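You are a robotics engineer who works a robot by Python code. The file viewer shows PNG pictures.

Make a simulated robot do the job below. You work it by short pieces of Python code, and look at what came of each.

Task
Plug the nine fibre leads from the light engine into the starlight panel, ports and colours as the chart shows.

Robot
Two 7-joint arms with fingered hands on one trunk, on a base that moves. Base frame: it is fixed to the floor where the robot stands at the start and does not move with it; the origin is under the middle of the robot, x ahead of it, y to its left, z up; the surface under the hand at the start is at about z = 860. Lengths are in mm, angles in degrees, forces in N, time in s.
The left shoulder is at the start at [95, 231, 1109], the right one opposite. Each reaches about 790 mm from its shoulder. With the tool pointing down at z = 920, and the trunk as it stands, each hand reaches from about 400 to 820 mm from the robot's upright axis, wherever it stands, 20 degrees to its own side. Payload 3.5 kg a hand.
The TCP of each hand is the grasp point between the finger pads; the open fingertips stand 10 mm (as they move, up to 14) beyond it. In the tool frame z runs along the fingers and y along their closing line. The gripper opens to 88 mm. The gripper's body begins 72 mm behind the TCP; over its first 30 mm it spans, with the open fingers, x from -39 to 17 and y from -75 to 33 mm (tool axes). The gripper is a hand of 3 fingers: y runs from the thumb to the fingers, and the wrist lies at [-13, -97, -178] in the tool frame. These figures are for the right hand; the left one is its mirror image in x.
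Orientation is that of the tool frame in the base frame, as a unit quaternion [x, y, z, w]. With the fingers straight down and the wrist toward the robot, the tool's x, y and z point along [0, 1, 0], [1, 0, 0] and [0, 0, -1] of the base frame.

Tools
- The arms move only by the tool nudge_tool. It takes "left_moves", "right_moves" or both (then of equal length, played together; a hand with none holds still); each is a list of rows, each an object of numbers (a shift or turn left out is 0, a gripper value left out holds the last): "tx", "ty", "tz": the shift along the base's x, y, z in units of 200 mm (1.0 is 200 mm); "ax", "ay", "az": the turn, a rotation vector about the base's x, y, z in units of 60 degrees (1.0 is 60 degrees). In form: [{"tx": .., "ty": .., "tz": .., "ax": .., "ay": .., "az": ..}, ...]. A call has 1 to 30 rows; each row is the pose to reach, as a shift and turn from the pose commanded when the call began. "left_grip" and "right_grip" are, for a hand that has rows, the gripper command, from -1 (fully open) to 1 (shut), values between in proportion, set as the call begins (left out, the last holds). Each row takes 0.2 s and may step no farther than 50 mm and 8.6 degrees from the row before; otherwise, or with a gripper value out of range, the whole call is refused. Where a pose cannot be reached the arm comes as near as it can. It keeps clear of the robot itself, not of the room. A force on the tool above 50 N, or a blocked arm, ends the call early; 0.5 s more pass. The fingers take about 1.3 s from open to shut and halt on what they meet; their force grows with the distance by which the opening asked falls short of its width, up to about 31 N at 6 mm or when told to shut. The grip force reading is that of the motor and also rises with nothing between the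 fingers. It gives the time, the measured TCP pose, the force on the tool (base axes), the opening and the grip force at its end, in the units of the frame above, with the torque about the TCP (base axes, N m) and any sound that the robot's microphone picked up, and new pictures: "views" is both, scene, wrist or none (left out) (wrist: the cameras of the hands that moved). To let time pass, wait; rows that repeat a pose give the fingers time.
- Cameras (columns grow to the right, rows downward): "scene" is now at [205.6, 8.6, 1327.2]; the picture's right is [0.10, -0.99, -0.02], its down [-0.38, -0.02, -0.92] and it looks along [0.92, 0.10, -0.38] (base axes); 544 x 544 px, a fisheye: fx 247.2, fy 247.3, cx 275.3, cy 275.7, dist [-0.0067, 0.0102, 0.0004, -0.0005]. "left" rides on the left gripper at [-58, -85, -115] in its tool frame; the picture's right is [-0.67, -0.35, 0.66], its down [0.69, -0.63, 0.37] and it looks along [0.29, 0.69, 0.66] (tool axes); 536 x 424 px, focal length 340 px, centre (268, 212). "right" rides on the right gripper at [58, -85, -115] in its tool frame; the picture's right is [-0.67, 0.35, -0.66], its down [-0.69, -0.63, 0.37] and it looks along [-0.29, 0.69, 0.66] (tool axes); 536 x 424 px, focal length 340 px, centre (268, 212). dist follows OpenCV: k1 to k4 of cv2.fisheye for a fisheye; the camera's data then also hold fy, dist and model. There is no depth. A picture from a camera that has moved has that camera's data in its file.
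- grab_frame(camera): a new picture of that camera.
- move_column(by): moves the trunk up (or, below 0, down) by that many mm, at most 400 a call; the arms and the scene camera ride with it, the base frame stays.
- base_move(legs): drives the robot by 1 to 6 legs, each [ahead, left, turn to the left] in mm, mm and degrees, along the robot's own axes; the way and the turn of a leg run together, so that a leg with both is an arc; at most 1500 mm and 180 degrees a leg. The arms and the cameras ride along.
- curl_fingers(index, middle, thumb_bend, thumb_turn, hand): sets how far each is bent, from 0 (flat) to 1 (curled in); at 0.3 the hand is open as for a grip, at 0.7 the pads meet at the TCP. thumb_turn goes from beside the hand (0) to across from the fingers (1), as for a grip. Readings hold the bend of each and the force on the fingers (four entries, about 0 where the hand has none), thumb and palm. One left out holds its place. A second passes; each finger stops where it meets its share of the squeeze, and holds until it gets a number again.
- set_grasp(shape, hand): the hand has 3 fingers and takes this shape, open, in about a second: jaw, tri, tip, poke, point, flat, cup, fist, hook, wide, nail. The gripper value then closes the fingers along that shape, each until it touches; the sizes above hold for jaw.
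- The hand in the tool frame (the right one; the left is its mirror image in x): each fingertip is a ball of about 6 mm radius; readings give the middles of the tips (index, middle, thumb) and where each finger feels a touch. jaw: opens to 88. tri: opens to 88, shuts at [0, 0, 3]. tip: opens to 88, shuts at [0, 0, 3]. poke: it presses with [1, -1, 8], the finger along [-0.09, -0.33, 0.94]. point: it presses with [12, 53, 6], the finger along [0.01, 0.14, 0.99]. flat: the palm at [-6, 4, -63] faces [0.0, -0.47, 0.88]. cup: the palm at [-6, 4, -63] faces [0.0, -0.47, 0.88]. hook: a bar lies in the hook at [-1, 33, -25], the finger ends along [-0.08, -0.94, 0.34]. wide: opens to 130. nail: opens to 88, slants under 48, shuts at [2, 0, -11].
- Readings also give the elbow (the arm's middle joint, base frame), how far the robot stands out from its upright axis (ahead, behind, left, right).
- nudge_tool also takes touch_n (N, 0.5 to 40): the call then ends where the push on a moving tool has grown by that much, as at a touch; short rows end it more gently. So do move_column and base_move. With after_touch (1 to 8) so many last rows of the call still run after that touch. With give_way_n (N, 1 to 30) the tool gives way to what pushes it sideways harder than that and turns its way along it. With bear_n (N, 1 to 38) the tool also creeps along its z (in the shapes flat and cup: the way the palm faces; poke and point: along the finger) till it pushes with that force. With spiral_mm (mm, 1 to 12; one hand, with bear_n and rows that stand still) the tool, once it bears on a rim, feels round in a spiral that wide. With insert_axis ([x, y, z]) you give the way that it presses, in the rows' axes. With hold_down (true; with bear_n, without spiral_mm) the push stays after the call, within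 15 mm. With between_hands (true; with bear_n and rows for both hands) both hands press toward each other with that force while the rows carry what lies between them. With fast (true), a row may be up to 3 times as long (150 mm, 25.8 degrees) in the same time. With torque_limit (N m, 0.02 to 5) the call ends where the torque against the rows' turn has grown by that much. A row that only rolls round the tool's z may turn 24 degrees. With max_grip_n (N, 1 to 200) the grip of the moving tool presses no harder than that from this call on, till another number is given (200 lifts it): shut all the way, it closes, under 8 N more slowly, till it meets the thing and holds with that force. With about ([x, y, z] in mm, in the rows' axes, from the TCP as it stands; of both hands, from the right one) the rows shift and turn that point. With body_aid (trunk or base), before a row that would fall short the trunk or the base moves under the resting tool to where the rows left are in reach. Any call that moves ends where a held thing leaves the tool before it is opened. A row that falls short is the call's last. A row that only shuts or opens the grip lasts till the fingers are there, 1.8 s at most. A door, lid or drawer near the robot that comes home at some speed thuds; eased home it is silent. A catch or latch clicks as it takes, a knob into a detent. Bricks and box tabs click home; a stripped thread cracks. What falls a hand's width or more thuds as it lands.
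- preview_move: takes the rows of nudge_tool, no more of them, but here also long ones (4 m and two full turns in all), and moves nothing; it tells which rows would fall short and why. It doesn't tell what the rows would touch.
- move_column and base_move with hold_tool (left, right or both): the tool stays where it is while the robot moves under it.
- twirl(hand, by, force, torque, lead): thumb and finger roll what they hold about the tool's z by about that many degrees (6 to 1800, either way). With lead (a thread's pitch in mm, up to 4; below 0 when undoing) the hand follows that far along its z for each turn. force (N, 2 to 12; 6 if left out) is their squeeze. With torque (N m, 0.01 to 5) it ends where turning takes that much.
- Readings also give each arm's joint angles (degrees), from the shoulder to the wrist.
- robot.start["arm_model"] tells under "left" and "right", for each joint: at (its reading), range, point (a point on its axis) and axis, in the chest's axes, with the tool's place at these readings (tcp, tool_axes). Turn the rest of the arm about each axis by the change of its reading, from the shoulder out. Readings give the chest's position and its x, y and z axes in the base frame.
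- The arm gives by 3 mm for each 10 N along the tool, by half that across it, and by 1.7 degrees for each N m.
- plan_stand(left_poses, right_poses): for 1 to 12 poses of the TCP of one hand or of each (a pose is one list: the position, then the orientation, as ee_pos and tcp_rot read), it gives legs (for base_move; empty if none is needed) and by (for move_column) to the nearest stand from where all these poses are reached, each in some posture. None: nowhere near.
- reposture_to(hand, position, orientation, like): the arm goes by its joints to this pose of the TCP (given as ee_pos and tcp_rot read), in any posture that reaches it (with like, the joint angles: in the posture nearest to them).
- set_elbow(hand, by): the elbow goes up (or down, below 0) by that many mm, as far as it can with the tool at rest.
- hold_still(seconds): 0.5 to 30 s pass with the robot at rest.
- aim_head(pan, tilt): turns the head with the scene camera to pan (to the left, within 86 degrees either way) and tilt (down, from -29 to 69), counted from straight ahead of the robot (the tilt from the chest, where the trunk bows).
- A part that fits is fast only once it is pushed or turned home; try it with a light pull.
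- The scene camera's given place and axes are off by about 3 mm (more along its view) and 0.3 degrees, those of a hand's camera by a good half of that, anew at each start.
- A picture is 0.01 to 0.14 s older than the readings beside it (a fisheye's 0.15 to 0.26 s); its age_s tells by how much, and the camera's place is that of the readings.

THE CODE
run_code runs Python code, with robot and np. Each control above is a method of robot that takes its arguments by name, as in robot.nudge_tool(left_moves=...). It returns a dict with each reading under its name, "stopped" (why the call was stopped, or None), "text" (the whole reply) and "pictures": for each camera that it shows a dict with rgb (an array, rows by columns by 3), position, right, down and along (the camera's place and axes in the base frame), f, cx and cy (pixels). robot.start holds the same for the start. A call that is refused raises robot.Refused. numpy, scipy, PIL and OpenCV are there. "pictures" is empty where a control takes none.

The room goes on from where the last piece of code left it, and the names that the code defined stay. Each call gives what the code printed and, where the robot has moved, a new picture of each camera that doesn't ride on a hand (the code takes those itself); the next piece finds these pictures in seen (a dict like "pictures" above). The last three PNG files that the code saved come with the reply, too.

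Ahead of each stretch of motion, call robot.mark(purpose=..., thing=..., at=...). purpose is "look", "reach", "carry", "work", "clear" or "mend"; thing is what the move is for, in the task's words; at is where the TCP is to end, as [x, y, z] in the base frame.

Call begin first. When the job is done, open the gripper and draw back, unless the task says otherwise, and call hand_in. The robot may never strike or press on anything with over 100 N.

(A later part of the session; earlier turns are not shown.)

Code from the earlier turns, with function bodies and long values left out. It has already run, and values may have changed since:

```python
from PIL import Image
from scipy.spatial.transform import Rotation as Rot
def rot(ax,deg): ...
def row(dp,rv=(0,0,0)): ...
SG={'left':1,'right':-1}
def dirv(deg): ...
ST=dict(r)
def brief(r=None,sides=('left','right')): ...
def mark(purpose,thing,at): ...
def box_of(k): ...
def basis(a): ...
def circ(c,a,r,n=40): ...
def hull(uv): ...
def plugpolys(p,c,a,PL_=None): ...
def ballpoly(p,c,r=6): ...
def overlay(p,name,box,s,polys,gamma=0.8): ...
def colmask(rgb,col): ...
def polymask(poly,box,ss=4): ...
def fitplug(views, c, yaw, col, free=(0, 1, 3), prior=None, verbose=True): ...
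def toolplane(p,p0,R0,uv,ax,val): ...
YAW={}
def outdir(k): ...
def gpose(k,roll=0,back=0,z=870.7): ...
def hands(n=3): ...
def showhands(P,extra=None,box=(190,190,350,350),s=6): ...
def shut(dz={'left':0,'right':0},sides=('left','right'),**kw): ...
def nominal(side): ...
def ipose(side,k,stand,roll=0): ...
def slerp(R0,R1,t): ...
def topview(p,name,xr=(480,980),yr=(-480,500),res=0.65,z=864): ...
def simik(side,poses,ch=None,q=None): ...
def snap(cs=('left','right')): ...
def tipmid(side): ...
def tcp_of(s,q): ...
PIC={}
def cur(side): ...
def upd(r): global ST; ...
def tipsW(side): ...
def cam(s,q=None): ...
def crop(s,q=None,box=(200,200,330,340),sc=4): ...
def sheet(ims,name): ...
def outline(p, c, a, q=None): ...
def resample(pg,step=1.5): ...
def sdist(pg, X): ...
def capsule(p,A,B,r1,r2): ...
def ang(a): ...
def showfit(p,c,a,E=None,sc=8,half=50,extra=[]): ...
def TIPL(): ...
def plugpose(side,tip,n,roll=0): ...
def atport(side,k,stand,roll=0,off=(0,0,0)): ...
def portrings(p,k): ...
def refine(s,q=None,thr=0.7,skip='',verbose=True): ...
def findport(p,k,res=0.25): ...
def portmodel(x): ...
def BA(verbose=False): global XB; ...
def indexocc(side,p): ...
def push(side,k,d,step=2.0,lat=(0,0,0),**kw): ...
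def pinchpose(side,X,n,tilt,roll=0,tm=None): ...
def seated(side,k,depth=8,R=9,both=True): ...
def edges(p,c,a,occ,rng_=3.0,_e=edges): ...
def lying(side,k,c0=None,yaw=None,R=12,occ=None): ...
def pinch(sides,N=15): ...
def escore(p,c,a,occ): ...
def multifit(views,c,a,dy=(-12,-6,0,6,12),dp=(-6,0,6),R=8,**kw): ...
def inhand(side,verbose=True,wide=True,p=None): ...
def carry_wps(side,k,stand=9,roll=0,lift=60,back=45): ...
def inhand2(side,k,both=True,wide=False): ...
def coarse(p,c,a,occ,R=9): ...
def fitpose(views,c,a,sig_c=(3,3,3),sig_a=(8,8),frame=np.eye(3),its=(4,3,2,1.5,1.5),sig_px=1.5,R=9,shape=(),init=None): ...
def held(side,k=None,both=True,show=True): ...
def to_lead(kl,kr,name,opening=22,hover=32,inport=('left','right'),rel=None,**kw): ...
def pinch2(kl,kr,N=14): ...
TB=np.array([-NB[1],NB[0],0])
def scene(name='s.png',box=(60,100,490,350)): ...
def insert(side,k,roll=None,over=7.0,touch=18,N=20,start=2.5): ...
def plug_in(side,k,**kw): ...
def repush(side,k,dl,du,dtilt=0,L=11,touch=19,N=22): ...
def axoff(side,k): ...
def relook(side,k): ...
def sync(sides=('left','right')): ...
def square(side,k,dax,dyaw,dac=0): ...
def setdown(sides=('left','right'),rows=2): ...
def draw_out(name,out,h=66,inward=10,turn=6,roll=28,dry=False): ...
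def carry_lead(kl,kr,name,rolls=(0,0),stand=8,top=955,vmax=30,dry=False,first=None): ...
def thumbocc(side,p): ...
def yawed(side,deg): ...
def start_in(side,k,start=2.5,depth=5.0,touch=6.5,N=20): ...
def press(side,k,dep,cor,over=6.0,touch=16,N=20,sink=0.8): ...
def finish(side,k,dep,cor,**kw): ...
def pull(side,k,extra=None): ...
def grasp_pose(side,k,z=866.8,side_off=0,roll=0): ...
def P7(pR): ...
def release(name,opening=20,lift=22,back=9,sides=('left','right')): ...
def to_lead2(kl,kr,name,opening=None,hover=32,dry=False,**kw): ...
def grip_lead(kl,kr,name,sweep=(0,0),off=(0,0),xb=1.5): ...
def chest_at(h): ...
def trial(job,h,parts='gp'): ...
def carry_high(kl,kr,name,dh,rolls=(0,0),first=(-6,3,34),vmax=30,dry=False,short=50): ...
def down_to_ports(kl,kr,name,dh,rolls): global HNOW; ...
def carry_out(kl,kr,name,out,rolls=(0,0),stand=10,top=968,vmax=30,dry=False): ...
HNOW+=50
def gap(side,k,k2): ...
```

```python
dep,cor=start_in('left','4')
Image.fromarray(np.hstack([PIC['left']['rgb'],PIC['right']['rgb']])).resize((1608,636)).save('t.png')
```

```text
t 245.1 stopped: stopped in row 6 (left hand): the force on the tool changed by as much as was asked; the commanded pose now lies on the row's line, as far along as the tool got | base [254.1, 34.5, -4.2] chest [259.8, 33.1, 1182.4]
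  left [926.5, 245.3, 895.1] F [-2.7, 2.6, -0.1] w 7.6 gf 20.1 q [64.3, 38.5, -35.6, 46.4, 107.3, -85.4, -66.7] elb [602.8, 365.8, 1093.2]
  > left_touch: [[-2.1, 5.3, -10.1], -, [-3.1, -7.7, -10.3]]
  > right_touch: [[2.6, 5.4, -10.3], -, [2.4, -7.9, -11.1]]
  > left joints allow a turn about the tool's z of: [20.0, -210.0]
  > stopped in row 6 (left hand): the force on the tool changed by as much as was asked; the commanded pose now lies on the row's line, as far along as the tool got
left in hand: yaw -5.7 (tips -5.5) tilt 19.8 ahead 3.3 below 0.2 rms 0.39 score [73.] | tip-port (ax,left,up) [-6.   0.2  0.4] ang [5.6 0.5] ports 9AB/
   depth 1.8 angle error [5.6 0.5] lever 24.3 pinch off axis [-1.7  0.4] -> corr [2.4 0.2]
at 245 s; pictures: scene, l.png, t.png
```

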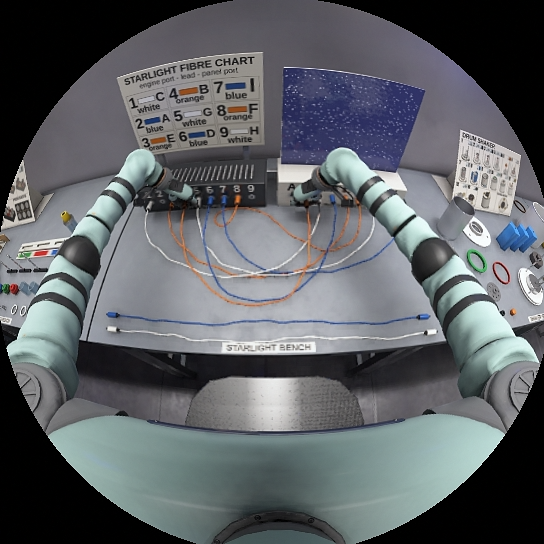

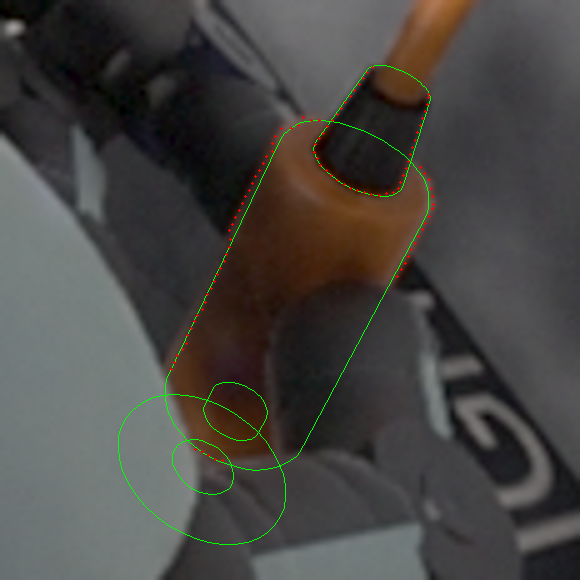

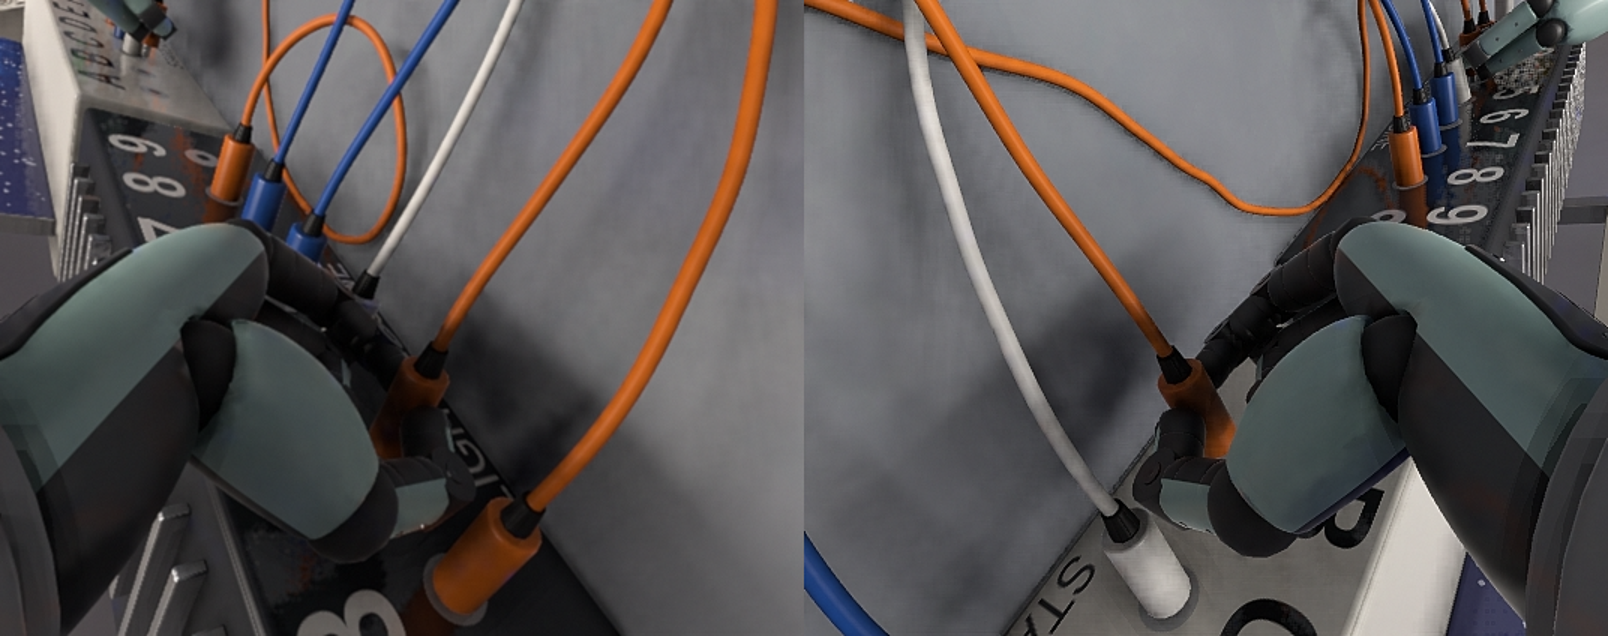

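```python
ok=finish('left','4',dep,cor); print(ok)
```

```text
t 247.0 stopped: None | base [254.0, 34.5, -4.2] chest [257.7, 32.9, 1183.1]
  left [935.3, 247.3, 895.9] F [-14.6, 1.0, 0.0] w 7.5 gf 20.0 q [67.2, 35.9, -35.1, 38.4, 107.4, -85.6, -71.2] elb [609.1, 348.8, 1097.2]
  > left_touch: [[-2.2, 4.7, -9.9], -, [-3.1, -8.2, -11.8]]
  > right_touch: [[2.7, 4.6, -10.3], -, [1.9, -8.4, -11.6]]
  > left joints allow a turn about the tool's z of: [10.0, -200.0]
  > heard: snap
pull left 4 5.6 N moved -2.2 
4 front face - port (ax,left,up) [-0.5  0.2 -0.1] ang [ 0.2 -0.3] rms 0.44 n 113
   pinch off axis [-16.9  -0.8  -1.1]
True
at 248 s; pictures: scene, l.png
```

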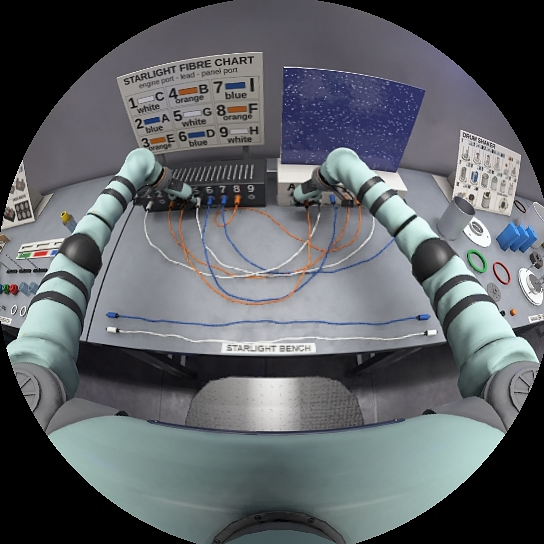

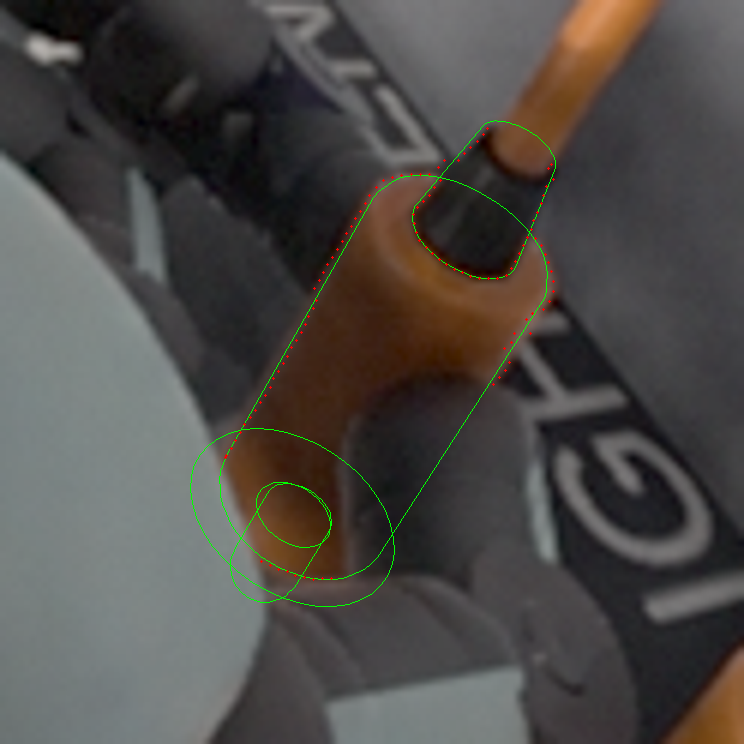

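```python
held('right','B',both=False,show=False)
dep,cor=start_in('right','B')
```

```text
right in hand: yaw 1.1 (tips 2.9) tilt 21.1 ahead 4.2 below -0.0 rms 0.34 score [84.] | tip-port (ax,left,up) [-9.3 -0.4  0.4] ang [2.  2.5] ports /
t 249.8 stopped: None | base [254.1, 34.5, -4.2] chest [260.6, 33.4, 1181.8]
  right [905.5, -105.8, 893.5] F [-3.0, 1.6, -0.8] w 8.2 gf 17.9 q [68.5, 21.7, -37.3, 49.6, 88.1, -78.8, -49.5] elb [572.7, -260.8, 1078.4]
  > left_touch: [[-2.1, 5.2, -9.1], -, [-1.0, -7.8, -12.5]]
  > right_touch: [[0.9, 5.0, -8.6], -, [3.1, -7.3, -13.1]]
  > right joints allow a turn about the tool's z of: [160.0, -20.0]
right in hand: yaw -2.9 (tips -3.3) tilt 20.4 ahead 3.2 below -1.0 rms 0.27 score [82.] | tip-port (ax,left,up) [-4.9 -0.3  0.1] ang [-3.8  1.6] ports 9/
   depth 2.9 angle error [-3.8  1.6] lever 23.2 pinch off axis [ 0.4 -1.4] -> corr [-1.5  0.7]
at 250 s; pictures: scene, r.png
```

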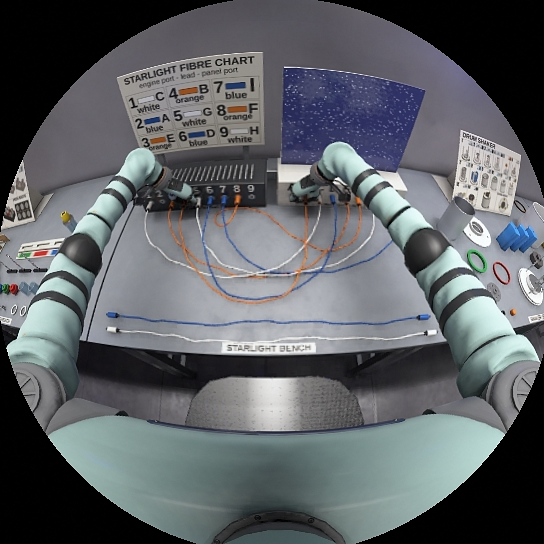

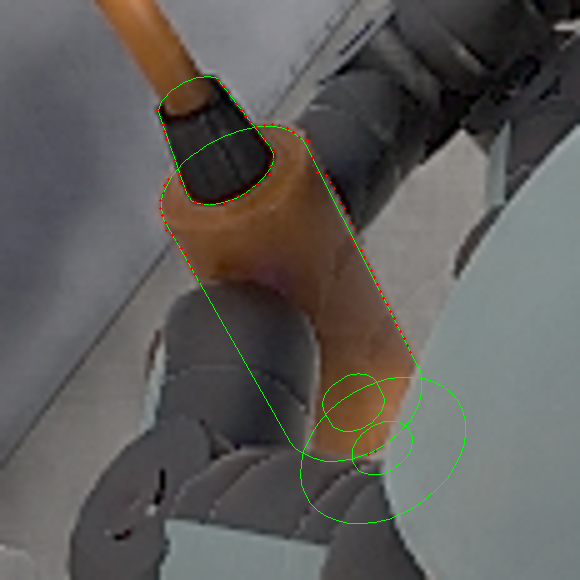

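```python
ok=finish('right','B',dep,cor); print(ok)
J7=('l7','r7','2','A',(-11,-12)); J8=('l8','r8','9','H',(-12,-11))
for h in (120,140): trial(J7,h,'g')
for h in (35,55): trial(J7,h,'p')
for h in (160,190): trial(J8,h,'g')
for h in (0,20,35): trial(J8,h,'p')
```

```text
t 251.7 stopped: None | base [254.1, 34.5, -4.2] chest [259.1, 32.8, 1182.5]
  right [914.5, -107.2, 895.3] F [-15.6, 2.3, -1.3] w 8.2 gf 20.0 q [70.7, 19.9, -36.7, 43.4, 88.5, -77.8, -53.5] elb [575.5, -250.4, 1087.0]
  > left_touch: [[-0.4, 5.1, -9.3], -, [-2.2, -8.2, -12.4]]
  > right_touch: [[2.7, 5.7, -8.4], -, [4.6, -8.1, -11.7]]
  > right joints allow a turn about the tool's z of: [150.0, -10.0]
  > heard: snap
pull right B 5.2 N moved -4.7 
B front face - port (ax,left,up) [-0.3 -0.6 -0.1] ang [0.4 1. ] rms 0.30 n 107
   pinch off axis [-17.2  -1.7  -0.5]
True
== ('l7', 'r7', '2', 'A', (-11, -12)) h 120
   l hover [-16.  70. -12. 136.  35. -85.  68.] err 0 elbow [ 284.  554. 1112.]
   l grasp [-15.  66. -17. 131.  29. -81.  67.] err 0 elbow [ 280.  545. 1092.]
   r hover [-11.  61. -17. 140.  36. -99.  71.] err 0 elbow [ 216. -465. 1064.]
   r grasp [-11.  58. -21. 135.  28. -94.  69.] err 0 elbow [ 211. -456. 1052.]
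== ('l7', 'r7', '2', 'A', (-11, -12)) h 140
   l hover [-16.  65. -15. 132.  32. -83.  65.] err 0 elbow [ 275.  543. 1109.]
   l grasp [-15.  62. -19. 127.  25. -79.  64.] err 0 elbow [ 272.  535. 1093.]
   r hover [-11.  58. -20. 135.  31. -96.  68.] err 0 elbow [ 209. -455. 1070.]
   r grasp [-11.  56. -24. 130.  25. -90.  68.] err 0 elbow [ 207. -448. 1062.]
== ('l7', 'r7', '2', 'A', (-11, -12)) h 35
   l port [  85.   38.  -38.   11.  121. -104.  -84.] err 2 elbow [ 647.  329. 1112.]
   r port [ 84.  17. -38.  36.  99. -89. -49.] err 0 elbow [ 613. -217. 1073.]
== ('l7', 'r7', '2', 'A', (-11, -12)) h 55
   l port [ 81.  39. -53.  14. 133. -97. -87.] err 9 elbow [ 636.  336. 1120.]
   r port [ 85.  13. -37.  25.  97. -85. -57.] err 0 elbow [ 607. -193. 1101.]
== ('l8', 'r8', '9', 'H', (-12, -11)) h 160
   l hover [-23.  61. -16. 133.  24. -82.  64.] err 0 elbow [ 234.  532. 1116.]
   l grasp [-22.  59. -21. 128.  17. -77.  65.] err 0 elbow [ 235.  526. 1104.]
   r hover [-23.  59. -19. 136.  22. -84.  65.] err 0 elbow [ 158. -452. 1108.]
   r grasp [-21.  57. -23. 130.  16. -79.  65.] err 0 elbow [ 160. -446. 1097.]
== ('l8', 'r8', '9', 'H', (-12, -11)) h 190
   l hover [-21.  55. -18. 127.  19. -77.  60.] err 0 elbow [ 222.  515. 1119.]
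   l grasp [-20.  53. -22. 121.  13. -73.  61.] err 0 elbow [ 225.  509. 1110.]
   r hover [-21.  54. -21. 129.  17. -79.  61.] err 0 elbow [ 150. -436. 1116.]
   r grasp [-20.  53. -25. 123.  11. -75.  62.] err 0 elbow [ 155. -431. 1108.]
== ('l8', 'r8', '9', 'H', (-12, -11)) h 0
   l port [ 86.  26. -42.  49. 109. -96. -41.] err 0 elbow [ 664.  263. 1045.]
   r port [  78.   46.  -28.   39.  117. -109.  -63.] err 0 elbow [ 585. -365. 1048.]
== ('l8', 'r8', '9', 'H', (-12, -11)) h 20
   l port [ 85.  23. -42.  43. 107. -93. -46.] err 0 elbow [ 655.  252. 1061.]
   r port [  78.   42.  -28.   32.  114. -106.  -69.] err 0 elbow [ 586. -349. 1069.]
== ('l8', 'r8', '9', 'H', (-12, -11)) h 35
   l port [ 84.  21. -42.  38. 106. -91. -51.] err 0 elbow [ 649.  241. 1076.]
   r port [  79.   39.  -28.   22.  111. -103.  -76.] err 0 elbow [ 590. -331. 1092.]
at 253 s; pictures: scene, r.png
```

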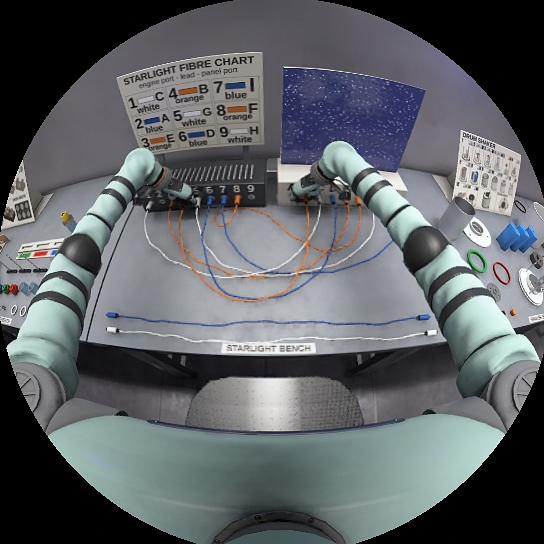

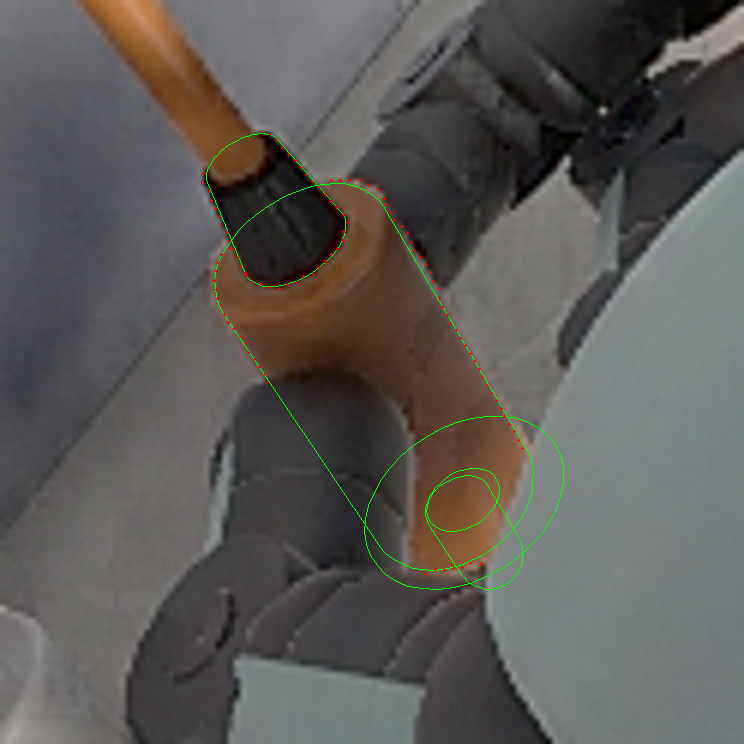

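```python
release('orange fibre lead (4-B)',opening=15.8,lift=22,back=8)
print(ST['left_finger forces'],ST['right_finger forces'])
mark('reach','blue fibre lead (2-A)',cur('left')[0]+[0,0,50])
upd(robot.move_column(by=50)); HNOW+=50; brief(); print(ST['chest axes'])
to_lead2('l7','r7','blue fibre lead (2-A)',dry=True,hover=29)
```

```text
t 255.4 stopped: None | base [254.1, 34.5, -4.2] chest [260.6, 32.9, 1183.3]
  left [921.6, 244.4, 916.4] F [-0.2, 0.2, -0.4] w 16.7 gf 0.0 q [64.0, 41.0, -35.5, 52.5, 107.8, -87.7, -61.4] elb [597.6, 378.7, 1095.2]
  right [899.8, -102.5, 916.6] F [-0.2, -0.4, 0.3] w 15.7 gf 0.1 q [68.7, 23.4, -37.2, 54.6, 88.9, -82.1, -44.5] elb [574.3, -266.2, 1079.5]
  > left joints allow a turn about the tool's z of: [20.0, -210.0]
  > right joints allow a turn about the tool's z of: [170.0, -20.0]
[0.0, 0.1, 0.0, 0.0, 0.0, 0.1] [0.0, 0.0, 0.0, 0.1, 0.0, 0.0]
t 256.7 stopped: None | base [254.1, 34.5, -4.2] chest [247.2, 34.1, 1233.2]
  left [923.3, 242.9, 964.8] F [-0.1, -0.4, -0.4] w 15.9 gf 0.0 q [63.0, 32.9, -22.8, 42.9, 98.8, -94.0, -65.1] elb [592.0, 344.1, 1139.0]
  right [900.1, -102.1, 965.8] F [0.7, -0.4, -0.2] w 15.7 gf 0.1 q [67.5, 17.1, -28.3, 45.9, 83.2, -84.6, -50.2] elb [562.6, -242.7, 1134.7]
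[[0.9952, -0.0747, -0.0628], [0.0748, 0.9972, -0.0006], [0.0627, -0.0041, 0.998]]
   left [734. 348. 935.] [ 13.  56. -13. 117.  62. -81.  13.] err 0 elbow [ 394.  507. 1064.] wrist [ 631.  352. 1110.]
   left [597. 423. 887.] [-20.  47.  -2. 133.  32. -87.  46.] err 0 elbow [ 239.  496. 1037.] wrist [ 495.  367. 1053.]
   left [597. 423. 858.] [-20.  46.  -5. 129.  26. -81.  45.] err 0 elbow [ 235.  489. 1031.] wrist [ 495.  367. 1024.]
   right [ 688. -253.  935.] [ 21.  44. -24. 122.  53. -98.  30.] err 0 elbow [ 369. -408. 1027.] wrist [ 585. -237. 1109.]
   right [ 535. -362.  887.] [-16.  47. -11. 137.  30. -96.  56.] err 0 elbow [ 188. -418. 1029.] wrist [ 444. -290. 1053.]
   right [ 535. -362.  858.] [-16.  46. -14. 132.  24. -90.  56.] err 0 elbow [ 185. -415. 1026.] wrist [ 444. -290. 1024.]
14 rows; PREVIEW: every row is in reach
left fingertips at the last pose, as now bent (base frame): [[608.0, 417.0, 896.0], [591.0, 413.0, 927.0], [579.0, 418.0, 897.0]]
right fingertips at the last pose, as now bent (base frame): [[548.0, -357.0, 896.0], [532.0, -351.0, 926.0], [520.0, -354.0, 897.0]]
at 257 s; pictures: scene
```

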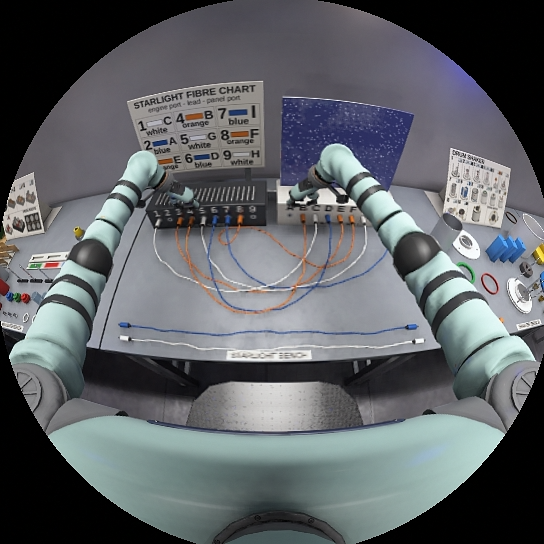

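```python
to_lead2('l7','r7','blue fibre lead (2-A)',opening=20.5,hover=29)
im=lying('left','l8',R=14); im=lying('right','r8',R=14)
gap('left','l7','l8'); gap('right','r7','r8')
```

```text
t 260.7 stopped: None | base [254.1, 34.5, -4.2] chest [242.6, 33.7, 1233.3]
  left [594.8, 424.3, 886.8] F [1.2, 0.6, -0.3] w 19.7 gf 0.1 q [-20.1, 40.7, 1.8, 133.6, 32.2, -87.7, 39.4] elb [229.8, 468.8, 1019.6]
  right [534.7, -362.1, 886.3] F [-0.4, -0.2, 0.2] w 20.4 gf 0.1 q [-16.6, 39.8, -7.2, 136.9, 28.6, -96.4, 48.9] elb [178.6, -395.8, 1005.8]
  > left joints allow a turn about the tool's z of: [300.0, -90.0]
  > right joints allow a turn about the tool's z of: [90.0, -310.0]
l7 [596.  420.3 866.6] [85.6  0.1] rms 0.34 n 145
r7 [ 533.2 -360.3  866.6] [-95.2   0.1] rms 0.52 n 125
l8 [556.2 411.  866.6] [86.2  0.1] rms 0.44 n 158
r8 [ 490.  -370.1  866.6] [-94.5   0.3] rms 0.38 n 152
l7 -> l8 thumbward 38.9 along -7.3
r7 -> r8 thumbward 42.1 along 18.6
at 261 s; pictures: scene, l.png
```

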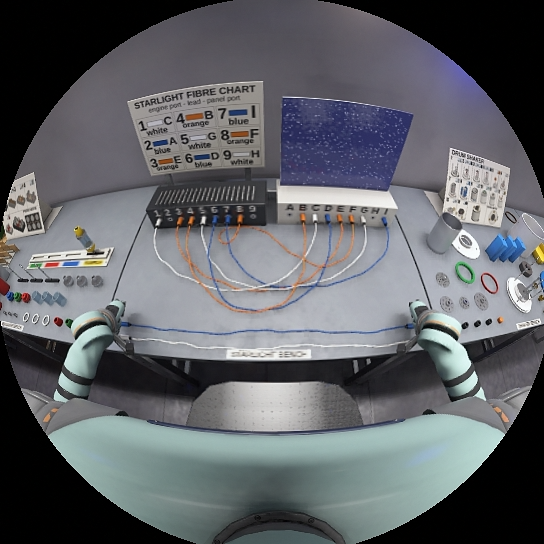

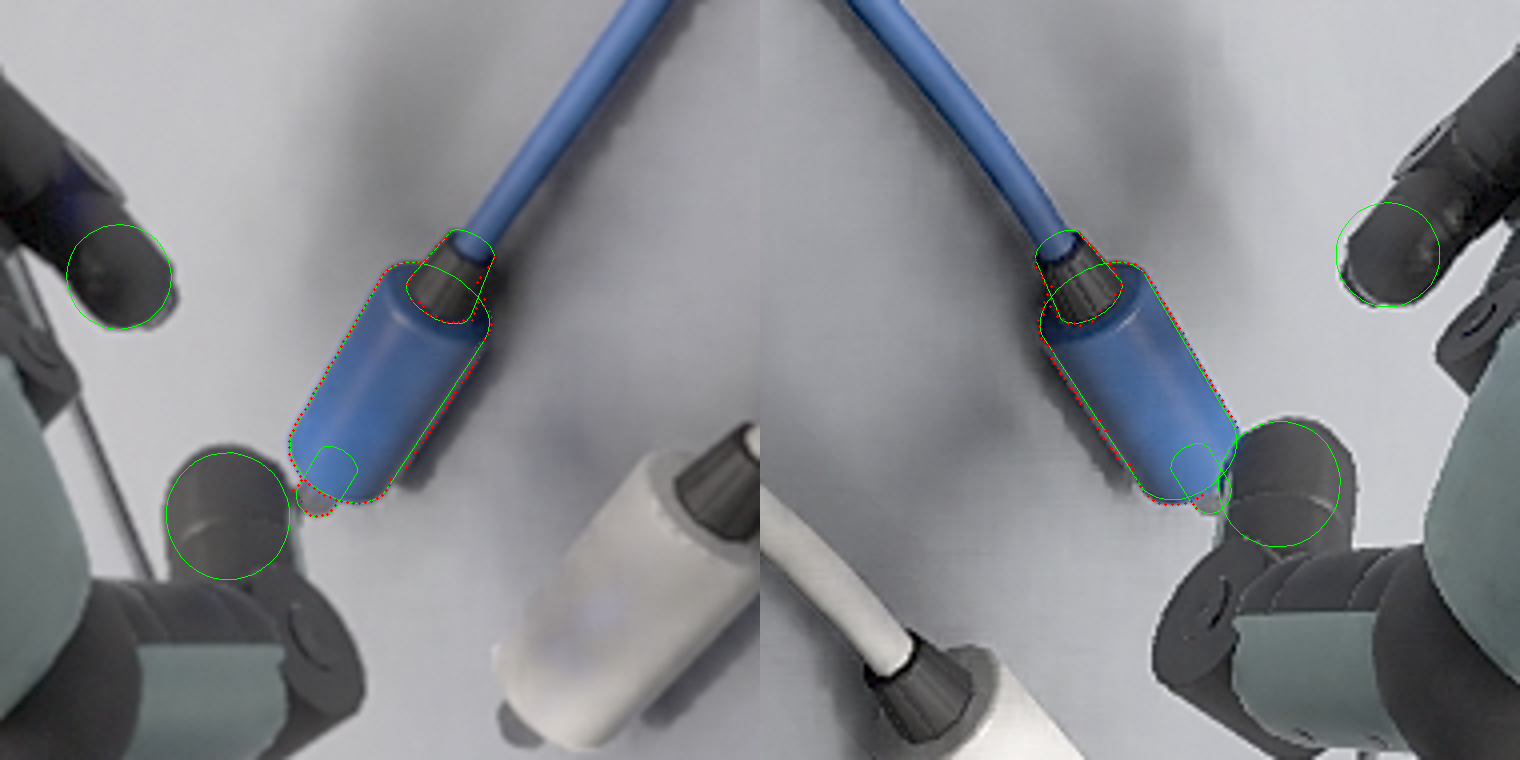

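```python
grip_lead('l7','r7','blue fibre lead (2-A)',sweep=(9,4),xb=1.8)
```

```text
t 262.2 stopped: None | base [254.1, 34.5, -4.2] chest [242.2, 33.4, 1233.3]
  left [606.7, 419.3, 858.7] F [0.4, 1.2, 1.7] w 19.7 gf 0.1 q [-18.8, 41.1, -2.2, 127.8, 27.7, -79.3, 35.9] elb [235.5, 472.8, 1014.6]
  right [540.5, -361.0, 858.4] F [0.0, 0.4, 0.2] w 20.4 gf 0.1 q [-16.6, 40.0, -10.7, 132.1, 22.8, -89.0, 47.7] elb [178.6, -395.8, 1005.8]
  > left_touch: [[-5.3, 14.0, -3.9], -, -]
  > left joints allow a turn about the tool's z of: [300.0, -90.0]
  > right joints allow a turn about the tool's z of: [80.0, -300.0]
left [623.5 411.3 867.7 590.1 415.9 868. ]
right [ 556.5 -355.3  867.6  523.3 -352.8  868.1]
l7 [605.1 420.2 866.6] [83.2  0.2] ahead 6.4 across -2.6 dyaw 0.5 score 0.63
r7 [ 537.9 -360.9  866.6] [-92.8  -0. ] ahead 7.0 across -1.5 dyaw 1.2 score 0.66
at 263 s; pictures: scene, l.png
```

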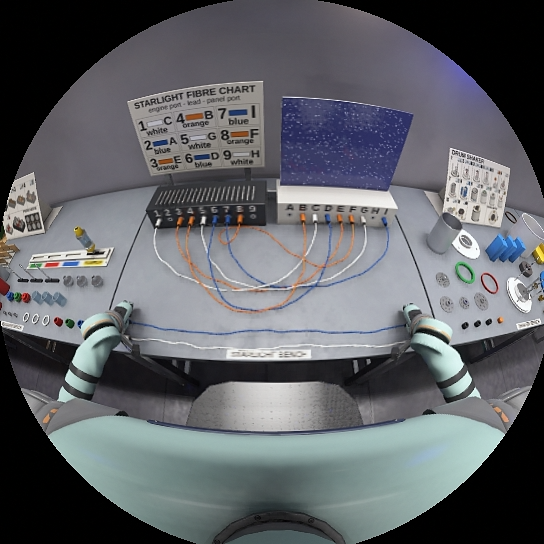

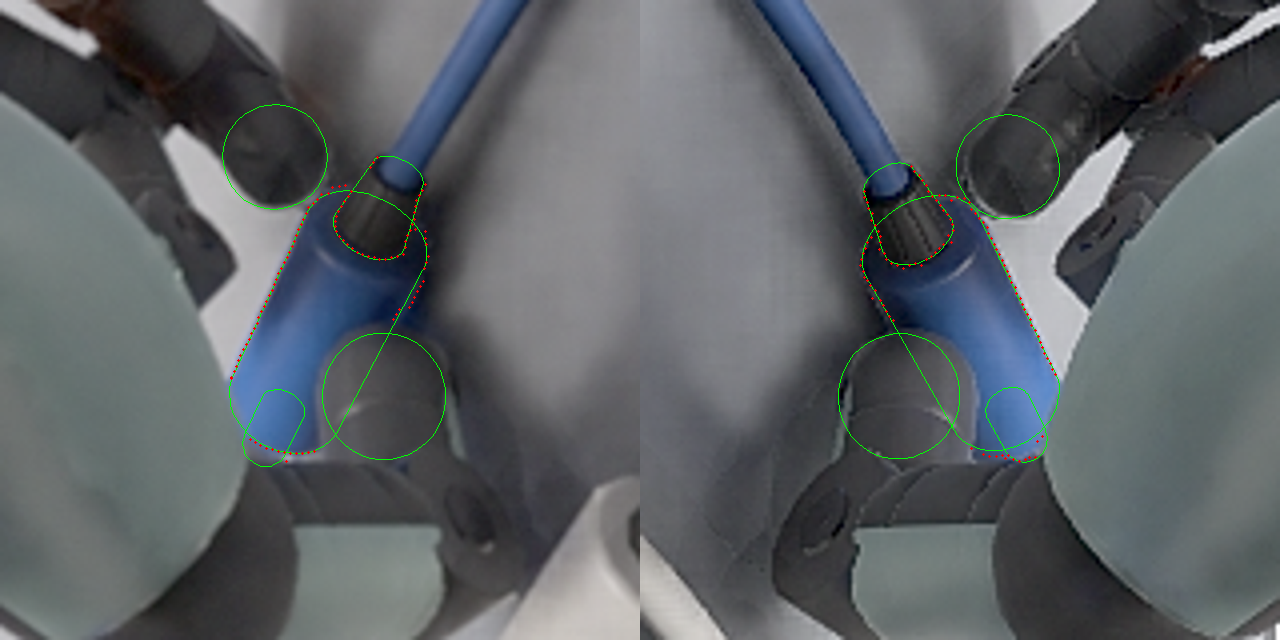

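```python
a={}
for s,k,dx in (('left','l7',1.5),('right','r7',2.0)):
    d=dirv(YAW[k])*dx; a[s+'_moves']=[row(d),row(d)]
upd(robot.nudge_tool(**a,bear_n=3,insert_axis=[0,0,-1])); brief()
for s in SG: print(s,tipsW(s)[[0,2]].ravel())
pinch2('l7','r7',N=14)
carry_high('2','A','blue fibre lead (2-A)',115,rolls=(-11,-12),first=(4,3,36),short=62,dry=True)
```

```text
t 263.5 stopped: None | base [254.1, 34.5, -4.2] chest [242.2, 33.6, 1233.3]
  left [607.9, 420.0, 857.1] F [-0.2, -1.3, 1.6] w 20.0 gf 0.1 q [-18.8, 41.2, -2.1, 127.6, 27.9, -79.1, 35.8] elb [235.5, 472.8, 1014.6]
  right [540.4, -363.7, 857.4] F [-0.3, 0.4, 0.7] w 20.9 gf 0.0 q [-16.7, 40.3, -10.4, 131.7, 22.9, -88.3, 47.6] elb [177.4, -392.2, 1007.4]
  > left_touch: [[-4.8, 12.4, -4.0], -, [-6.3, -12.7, -5.5]]
  > right_touch: [[4.7, 12.8, -4.7], -, [5.4, -12.7, -6.1]]
  > left joints allow a turn about the tool's z of: [300.0, -90.0]
  > right joints allow a turn about the tool's z of: [80.0, -310.0]
left [622.3 411.8 868.  590.3 416.9 867.3]
right [ 556.5 -357.9  866.4  523.  -355.6  867.9]
t 265.2 stopped: None | base [254.1, 34.5, -4.2] chest [242.6, 33.0, 1233.2]
  left [607.9, 420.3, 856.7] F [0.4, 0.3, 2.4] w 10.2 gf 11.1 q [-18.8, 41.2, -2.1, 127.5, 27.7, -78.9, 35.7] elb [235.5, 472.8, 1014.6]
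  right [541.9, -363.1, 857.1] F [0.1, -1.4, 3.5] w 10.3 gf 11.4 q [-16.8, 40.2, -10.5, 131.7, 22.6, -88.1, 47.6] elb [177.4, -392.2, 1007.4]
  > left_mean force: [0.38, 0.16, 1.69]
  > left_touch: [[-3.5, 6.5, -9.2], -, [-1.3, -8.3, -12.2]]
  > right_mean force: [-0.05, -0.44, 2.07]
  > right_touch: [[2.9, 6.1, -8.8], -, [2.2, -7.8, -11.0]]
  > left joints allow a turn about the tool's z of: [300.0, -90.0]
  > right joints allow a turn about the tool's z of: [80.0, -310.0]
left [615.5 412.1 866.2 594.6 415.7 867.3] [[-3.5, 9.2, -11.0], [7.1, -3.7, -47.1], [-2.2, -12.0, -11.6]]
left in hand: yaw 1.2 (tips 2.5) tilt 24.8 ahead 4.4 below -0.1 rms 0.35 score [60.]
right [ 551.4 -355.7  866.   529.3 -354.5  867.4] [[3.2, 10.1, -10.8], [-6.9, -2.5, -46.4], [2.2, -12.1, -12.0]]
right in hand: yaw -0.3 (tips 1.0) tilt 22.9 ahead 4.2 below -0.6 rms 0.38 score [70.]
   left [611. 418. 894.] [-17.  45.   1. 132.  37. -84.  34.] err 0 elbow [ 244.  489. 1028.] wrist [ 505.  373. 1061.]
   left [ 713.  375. 1005.] [  8.  73.  -4. 120.  86. -71. -11.] err 0 elbow [ 369.  551. 1143.] wrist [ 613.  405. 1179.]
   left [ 861.  338. 1031.] [ 49.  56. -23.  73. 111. -92. -56.] err 0 elbow [ 524.  463. 1147.] wrist [ 798.  403. 1212.]
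   right [ 545. -360.  894.] [-15.  43.  -7. 136.  32. -93.  45.] err 0 elbow [ 187. -407. 1015.] wrist [ 448. -296. 1060.]
   right [ 667. -204. 1004.] [  29.   46.  -23.  130.   74. -107.   24.] err 0 elbow [ 401. -414. 1054.] wrist [ 568. -218. 1181.]
   right [ 834.  -74. 1030.] [ 63.  25. -33.  76.  87. -95. -24.] err 0 elbow [ 547. -285. 1123.] wrist [ 770. -128. 1215.]
21 rows; PREVIEW: every row is in reach
left fingertips at the last pose, as now bent (base frame): [[854.0, 327.0, 1036.0], [847.0, 333.0, 1076.0], [855.0, 348.0, 1042.0]]
right fingertips at the last pose, as now bent (base frame): [[828.0, -62.0, 1036.0], [823.0, -67.0, 1075.0], [826.0, -83.0, 1041.0]]
at 265 s; pictures: scene, l.png, r.png
```

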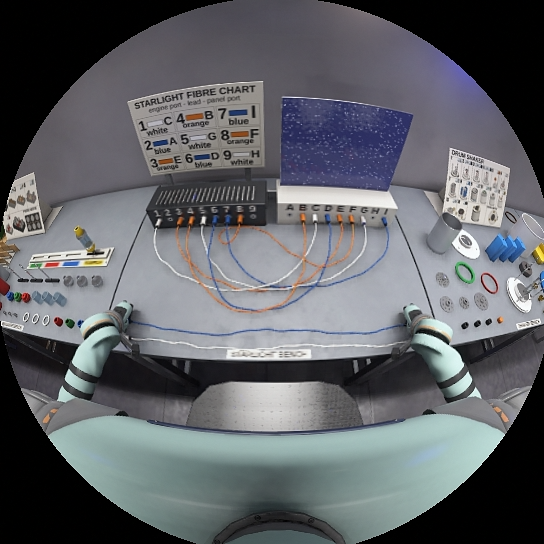

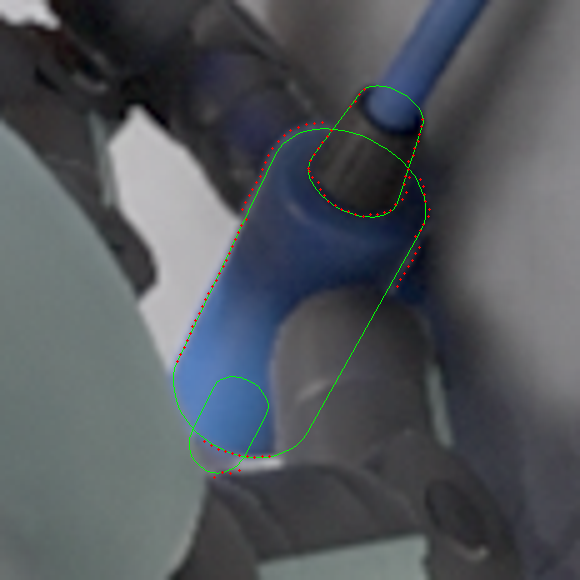

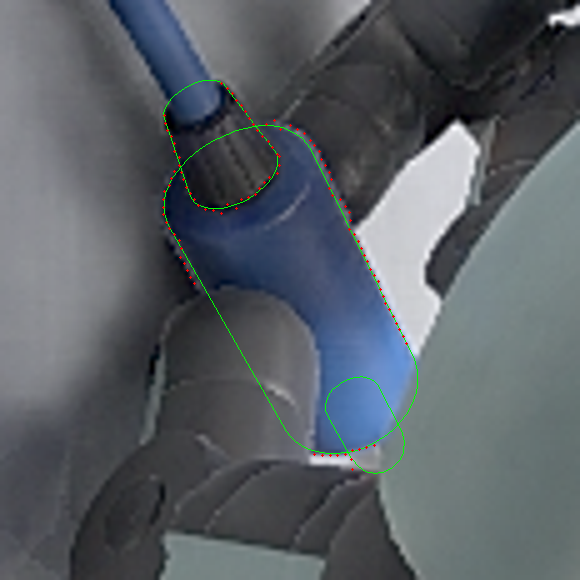

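```python
carry_high('2','A','blue fibre lead (2-A)',115,rolls=(-11,-12),first=(4,3,36),short=55)
for s in SG: held(s,show=False)
q=scene(box=(60,140,490,390))
ch=chest_at(HNOW-115)
for s,k,r_ in (('left','2',-11),('right','A',-12)): simik(s,[atport(s,k,-14,r_)],ch=ch)
```

```text
t 270.8 stopped: None | base [254.1, 34.5, -4.2] chest [246.4, 34.8, 1232.4]
  left [869.4, 336.0, 1029.0] F [0.7, 0.0, -0.6] w 9.0 gf 6.2 q [49.1, 54.7, -21.2, 73.8, 110.5, -93.7, -55.1] elb [528.7, 457.6, 1144.9]
  right [840.7, -75.0, 1030.9] F [0.0, 0.8, -0.1] w 8.3 gf 6.0 q [61.9, 22.9, -29.3, 76.7, 86.2, -99.0, -24.3] elb [548.3, -277.3, 1114.4]
  > left_touch: [[-2.2, 4.9, -11.3], -, [-1.4, -8.4, -10.4]]
  > right_touch: [[3.1, 6.1, -10.9], -, [2.6, -7.9, -11.4]]
  > left joints allow a turn about the tool's z of: [180.0, -240.0]
  > right joints allow a turn about the tool's z of: [130.0, -60.0]
left in hand: yaw 1.3 (tips 3.1) tilt 19.7 ahead 3.6 below 0.2 rms 0.34 score [80.]
right in hand: yaw -0.3 (tips 1.3) tilt 18.8 ahead 3.5 below -0.4 rms 0.37 score [75.]
   left [944. 327. 895.] [  68.   47.  -22.   49.  110. -101.  -63.] err 0 elbow [ 615.  400. 1039.] wrist [ 899.  392. 1082.]
   right [918. -68. 895.] [ 79.  19. -29.  51.  88. -94. -38.] err 0 elbow [ 610. -234. 1028.] wrist [ 870. -124. 1084.]
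at 271 s; pictures: scene, s.png
```

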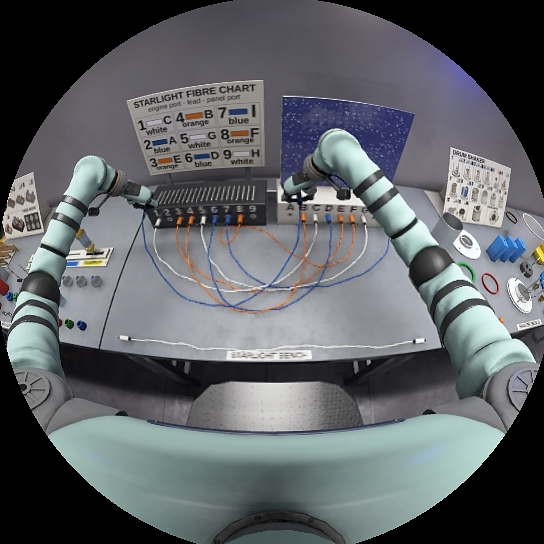

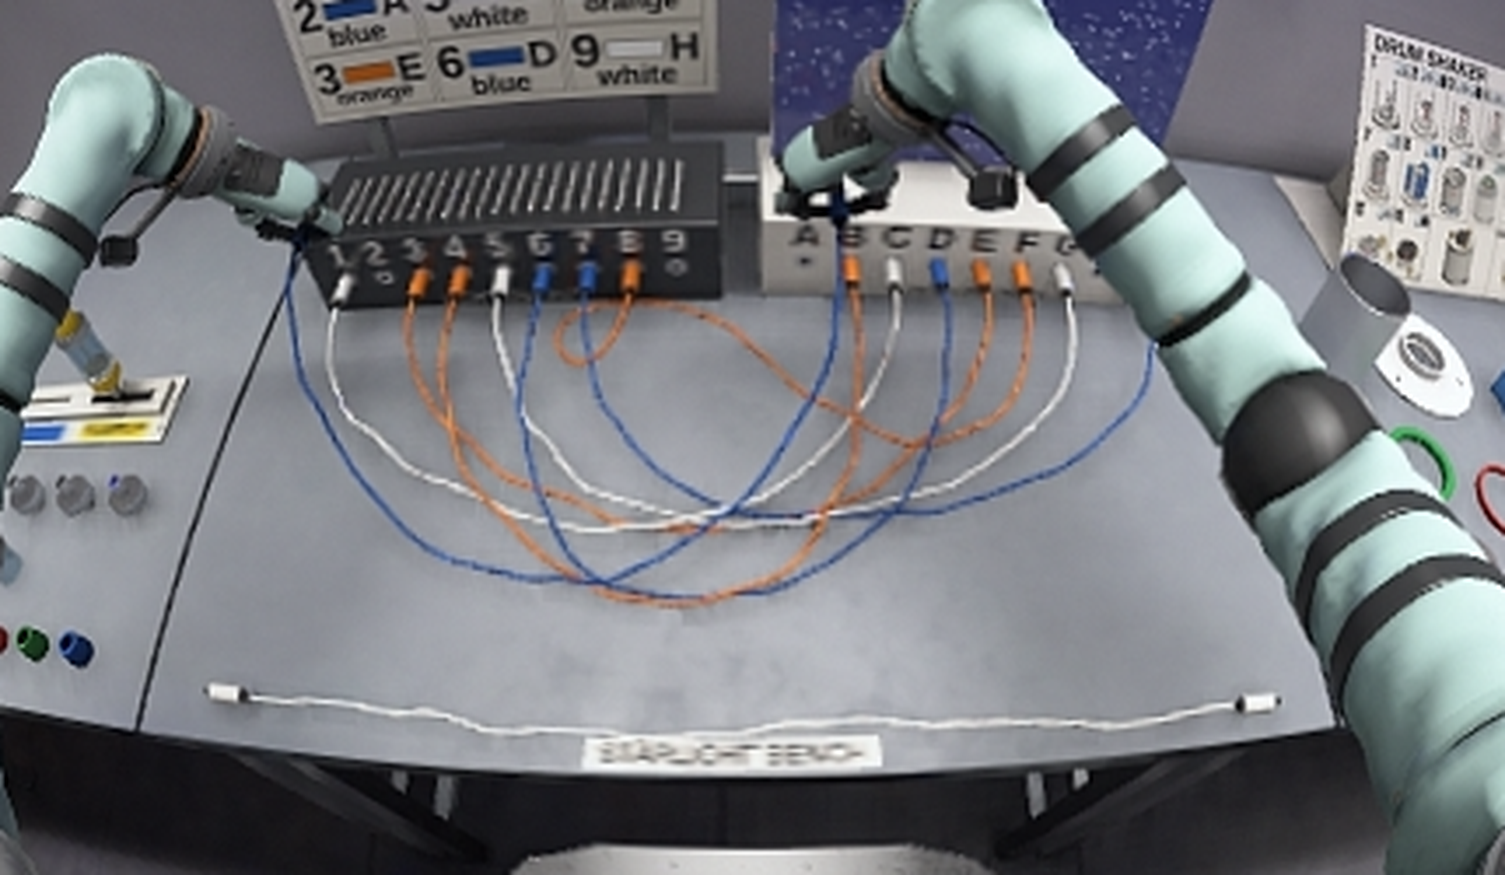

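```python
down_to_ports('2','A','blue fibre lead (2-A)',105,(-11,-12))
Image.fromarray(np.hstack([PIC['left']['rgb'],PIC['right']['rgb']])).resize((1608,636)).save('t.png')
```

```text
t 272.9 stopped: None | base [254.2, 34.5, -4.2] chest [278.3, 32.3, 1125.5]
  left [867.3, 336.8, 926.1] F [-0.5, 1.1, 0.3] w 9.0 gf 6.4 q [49.8, 64.1, -22.2, 84.4, 114.9, -89.3, -51.6] elb [534.3, 489.3, 1046.0]
  right [840.3, -75.1, 926.1] F [0.8, -0.7, -0.7] w 8.3 gf 6.4 q [70.1, 35.8, -41.8, 88.3, 92.4, -90.2, -16.2] elb [579.6, -326.5, 1031.4]
  > left_touch: [[-3.8, 5.1, -10.5], -, [-2.3, -8.6, -11.3]]
  > right_touch: [[2.9, 5.7, -11.0], -, [2.8, -7.8, -11.2]]
left in hand: yaw 1.9 (tips 3.5) tilt 18.3 ahead 3.7 below -0.1 rms 0.34 score [79.]
right in hand: yaw 0.5 (tips -0.9) tilt 17.4 ahead 3.6 below -1.2 rms 0.31 score [82.]
t 274.5 stopped: None | base [254.1, 34.5, -4.2] chest [279.8, 32.0, 1125.7]
  left [925.5, 328.0, 891.8] F [0.1, 1.1, 0.2] w 8.0 gf 6.0 q [63.3, 51.6, -28.1, 56.7, 114.5, -96.2, -60.9] elb [593.6, 425.4, 1047.1]
  right [897.4, -65.8, 892.8] F [0.1, 0.1, -1.1] w 8.5 gf 6.3 q [76.6, 24.9, -41.6, 59.7, 94.9, -87.9, -32.5] elb [600.5, -265.2, 1042.9]
  > left_touch: [[-2.6, 5.9, -9.6], -, [-1.9, -8.0, -11.1]]
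  > right_touch: [[1.7, 6.0, -10.7], -, [2.4, -8.7, -12.1]]
  > left joints allow a turn about the tool's z of: [40.0, -230.0]
  > right joints allow a turn about the tool's z of: [170.0, -30.0]
left in hand: yaw 0.5 (tips 1.0) tilt 18.7 ahead 4.1 below -0.0 rms 0.32 score [67.] | tip-port (ax,left,up) [-5.3  0.1 -3.9] ang [1.1 0.2] ports A/
right in hand: yaw -0.8 (tips -1.3) tilt 17.0 ahead 3.9 below -0.6 rms 0.25 score [80.] | tip-port (ax,left,up) [-6.9  0.3 -1.1] ang [-1.1  0.9] ports /
at 274 s; pictures: scene, l.png, r.png, t.png
```

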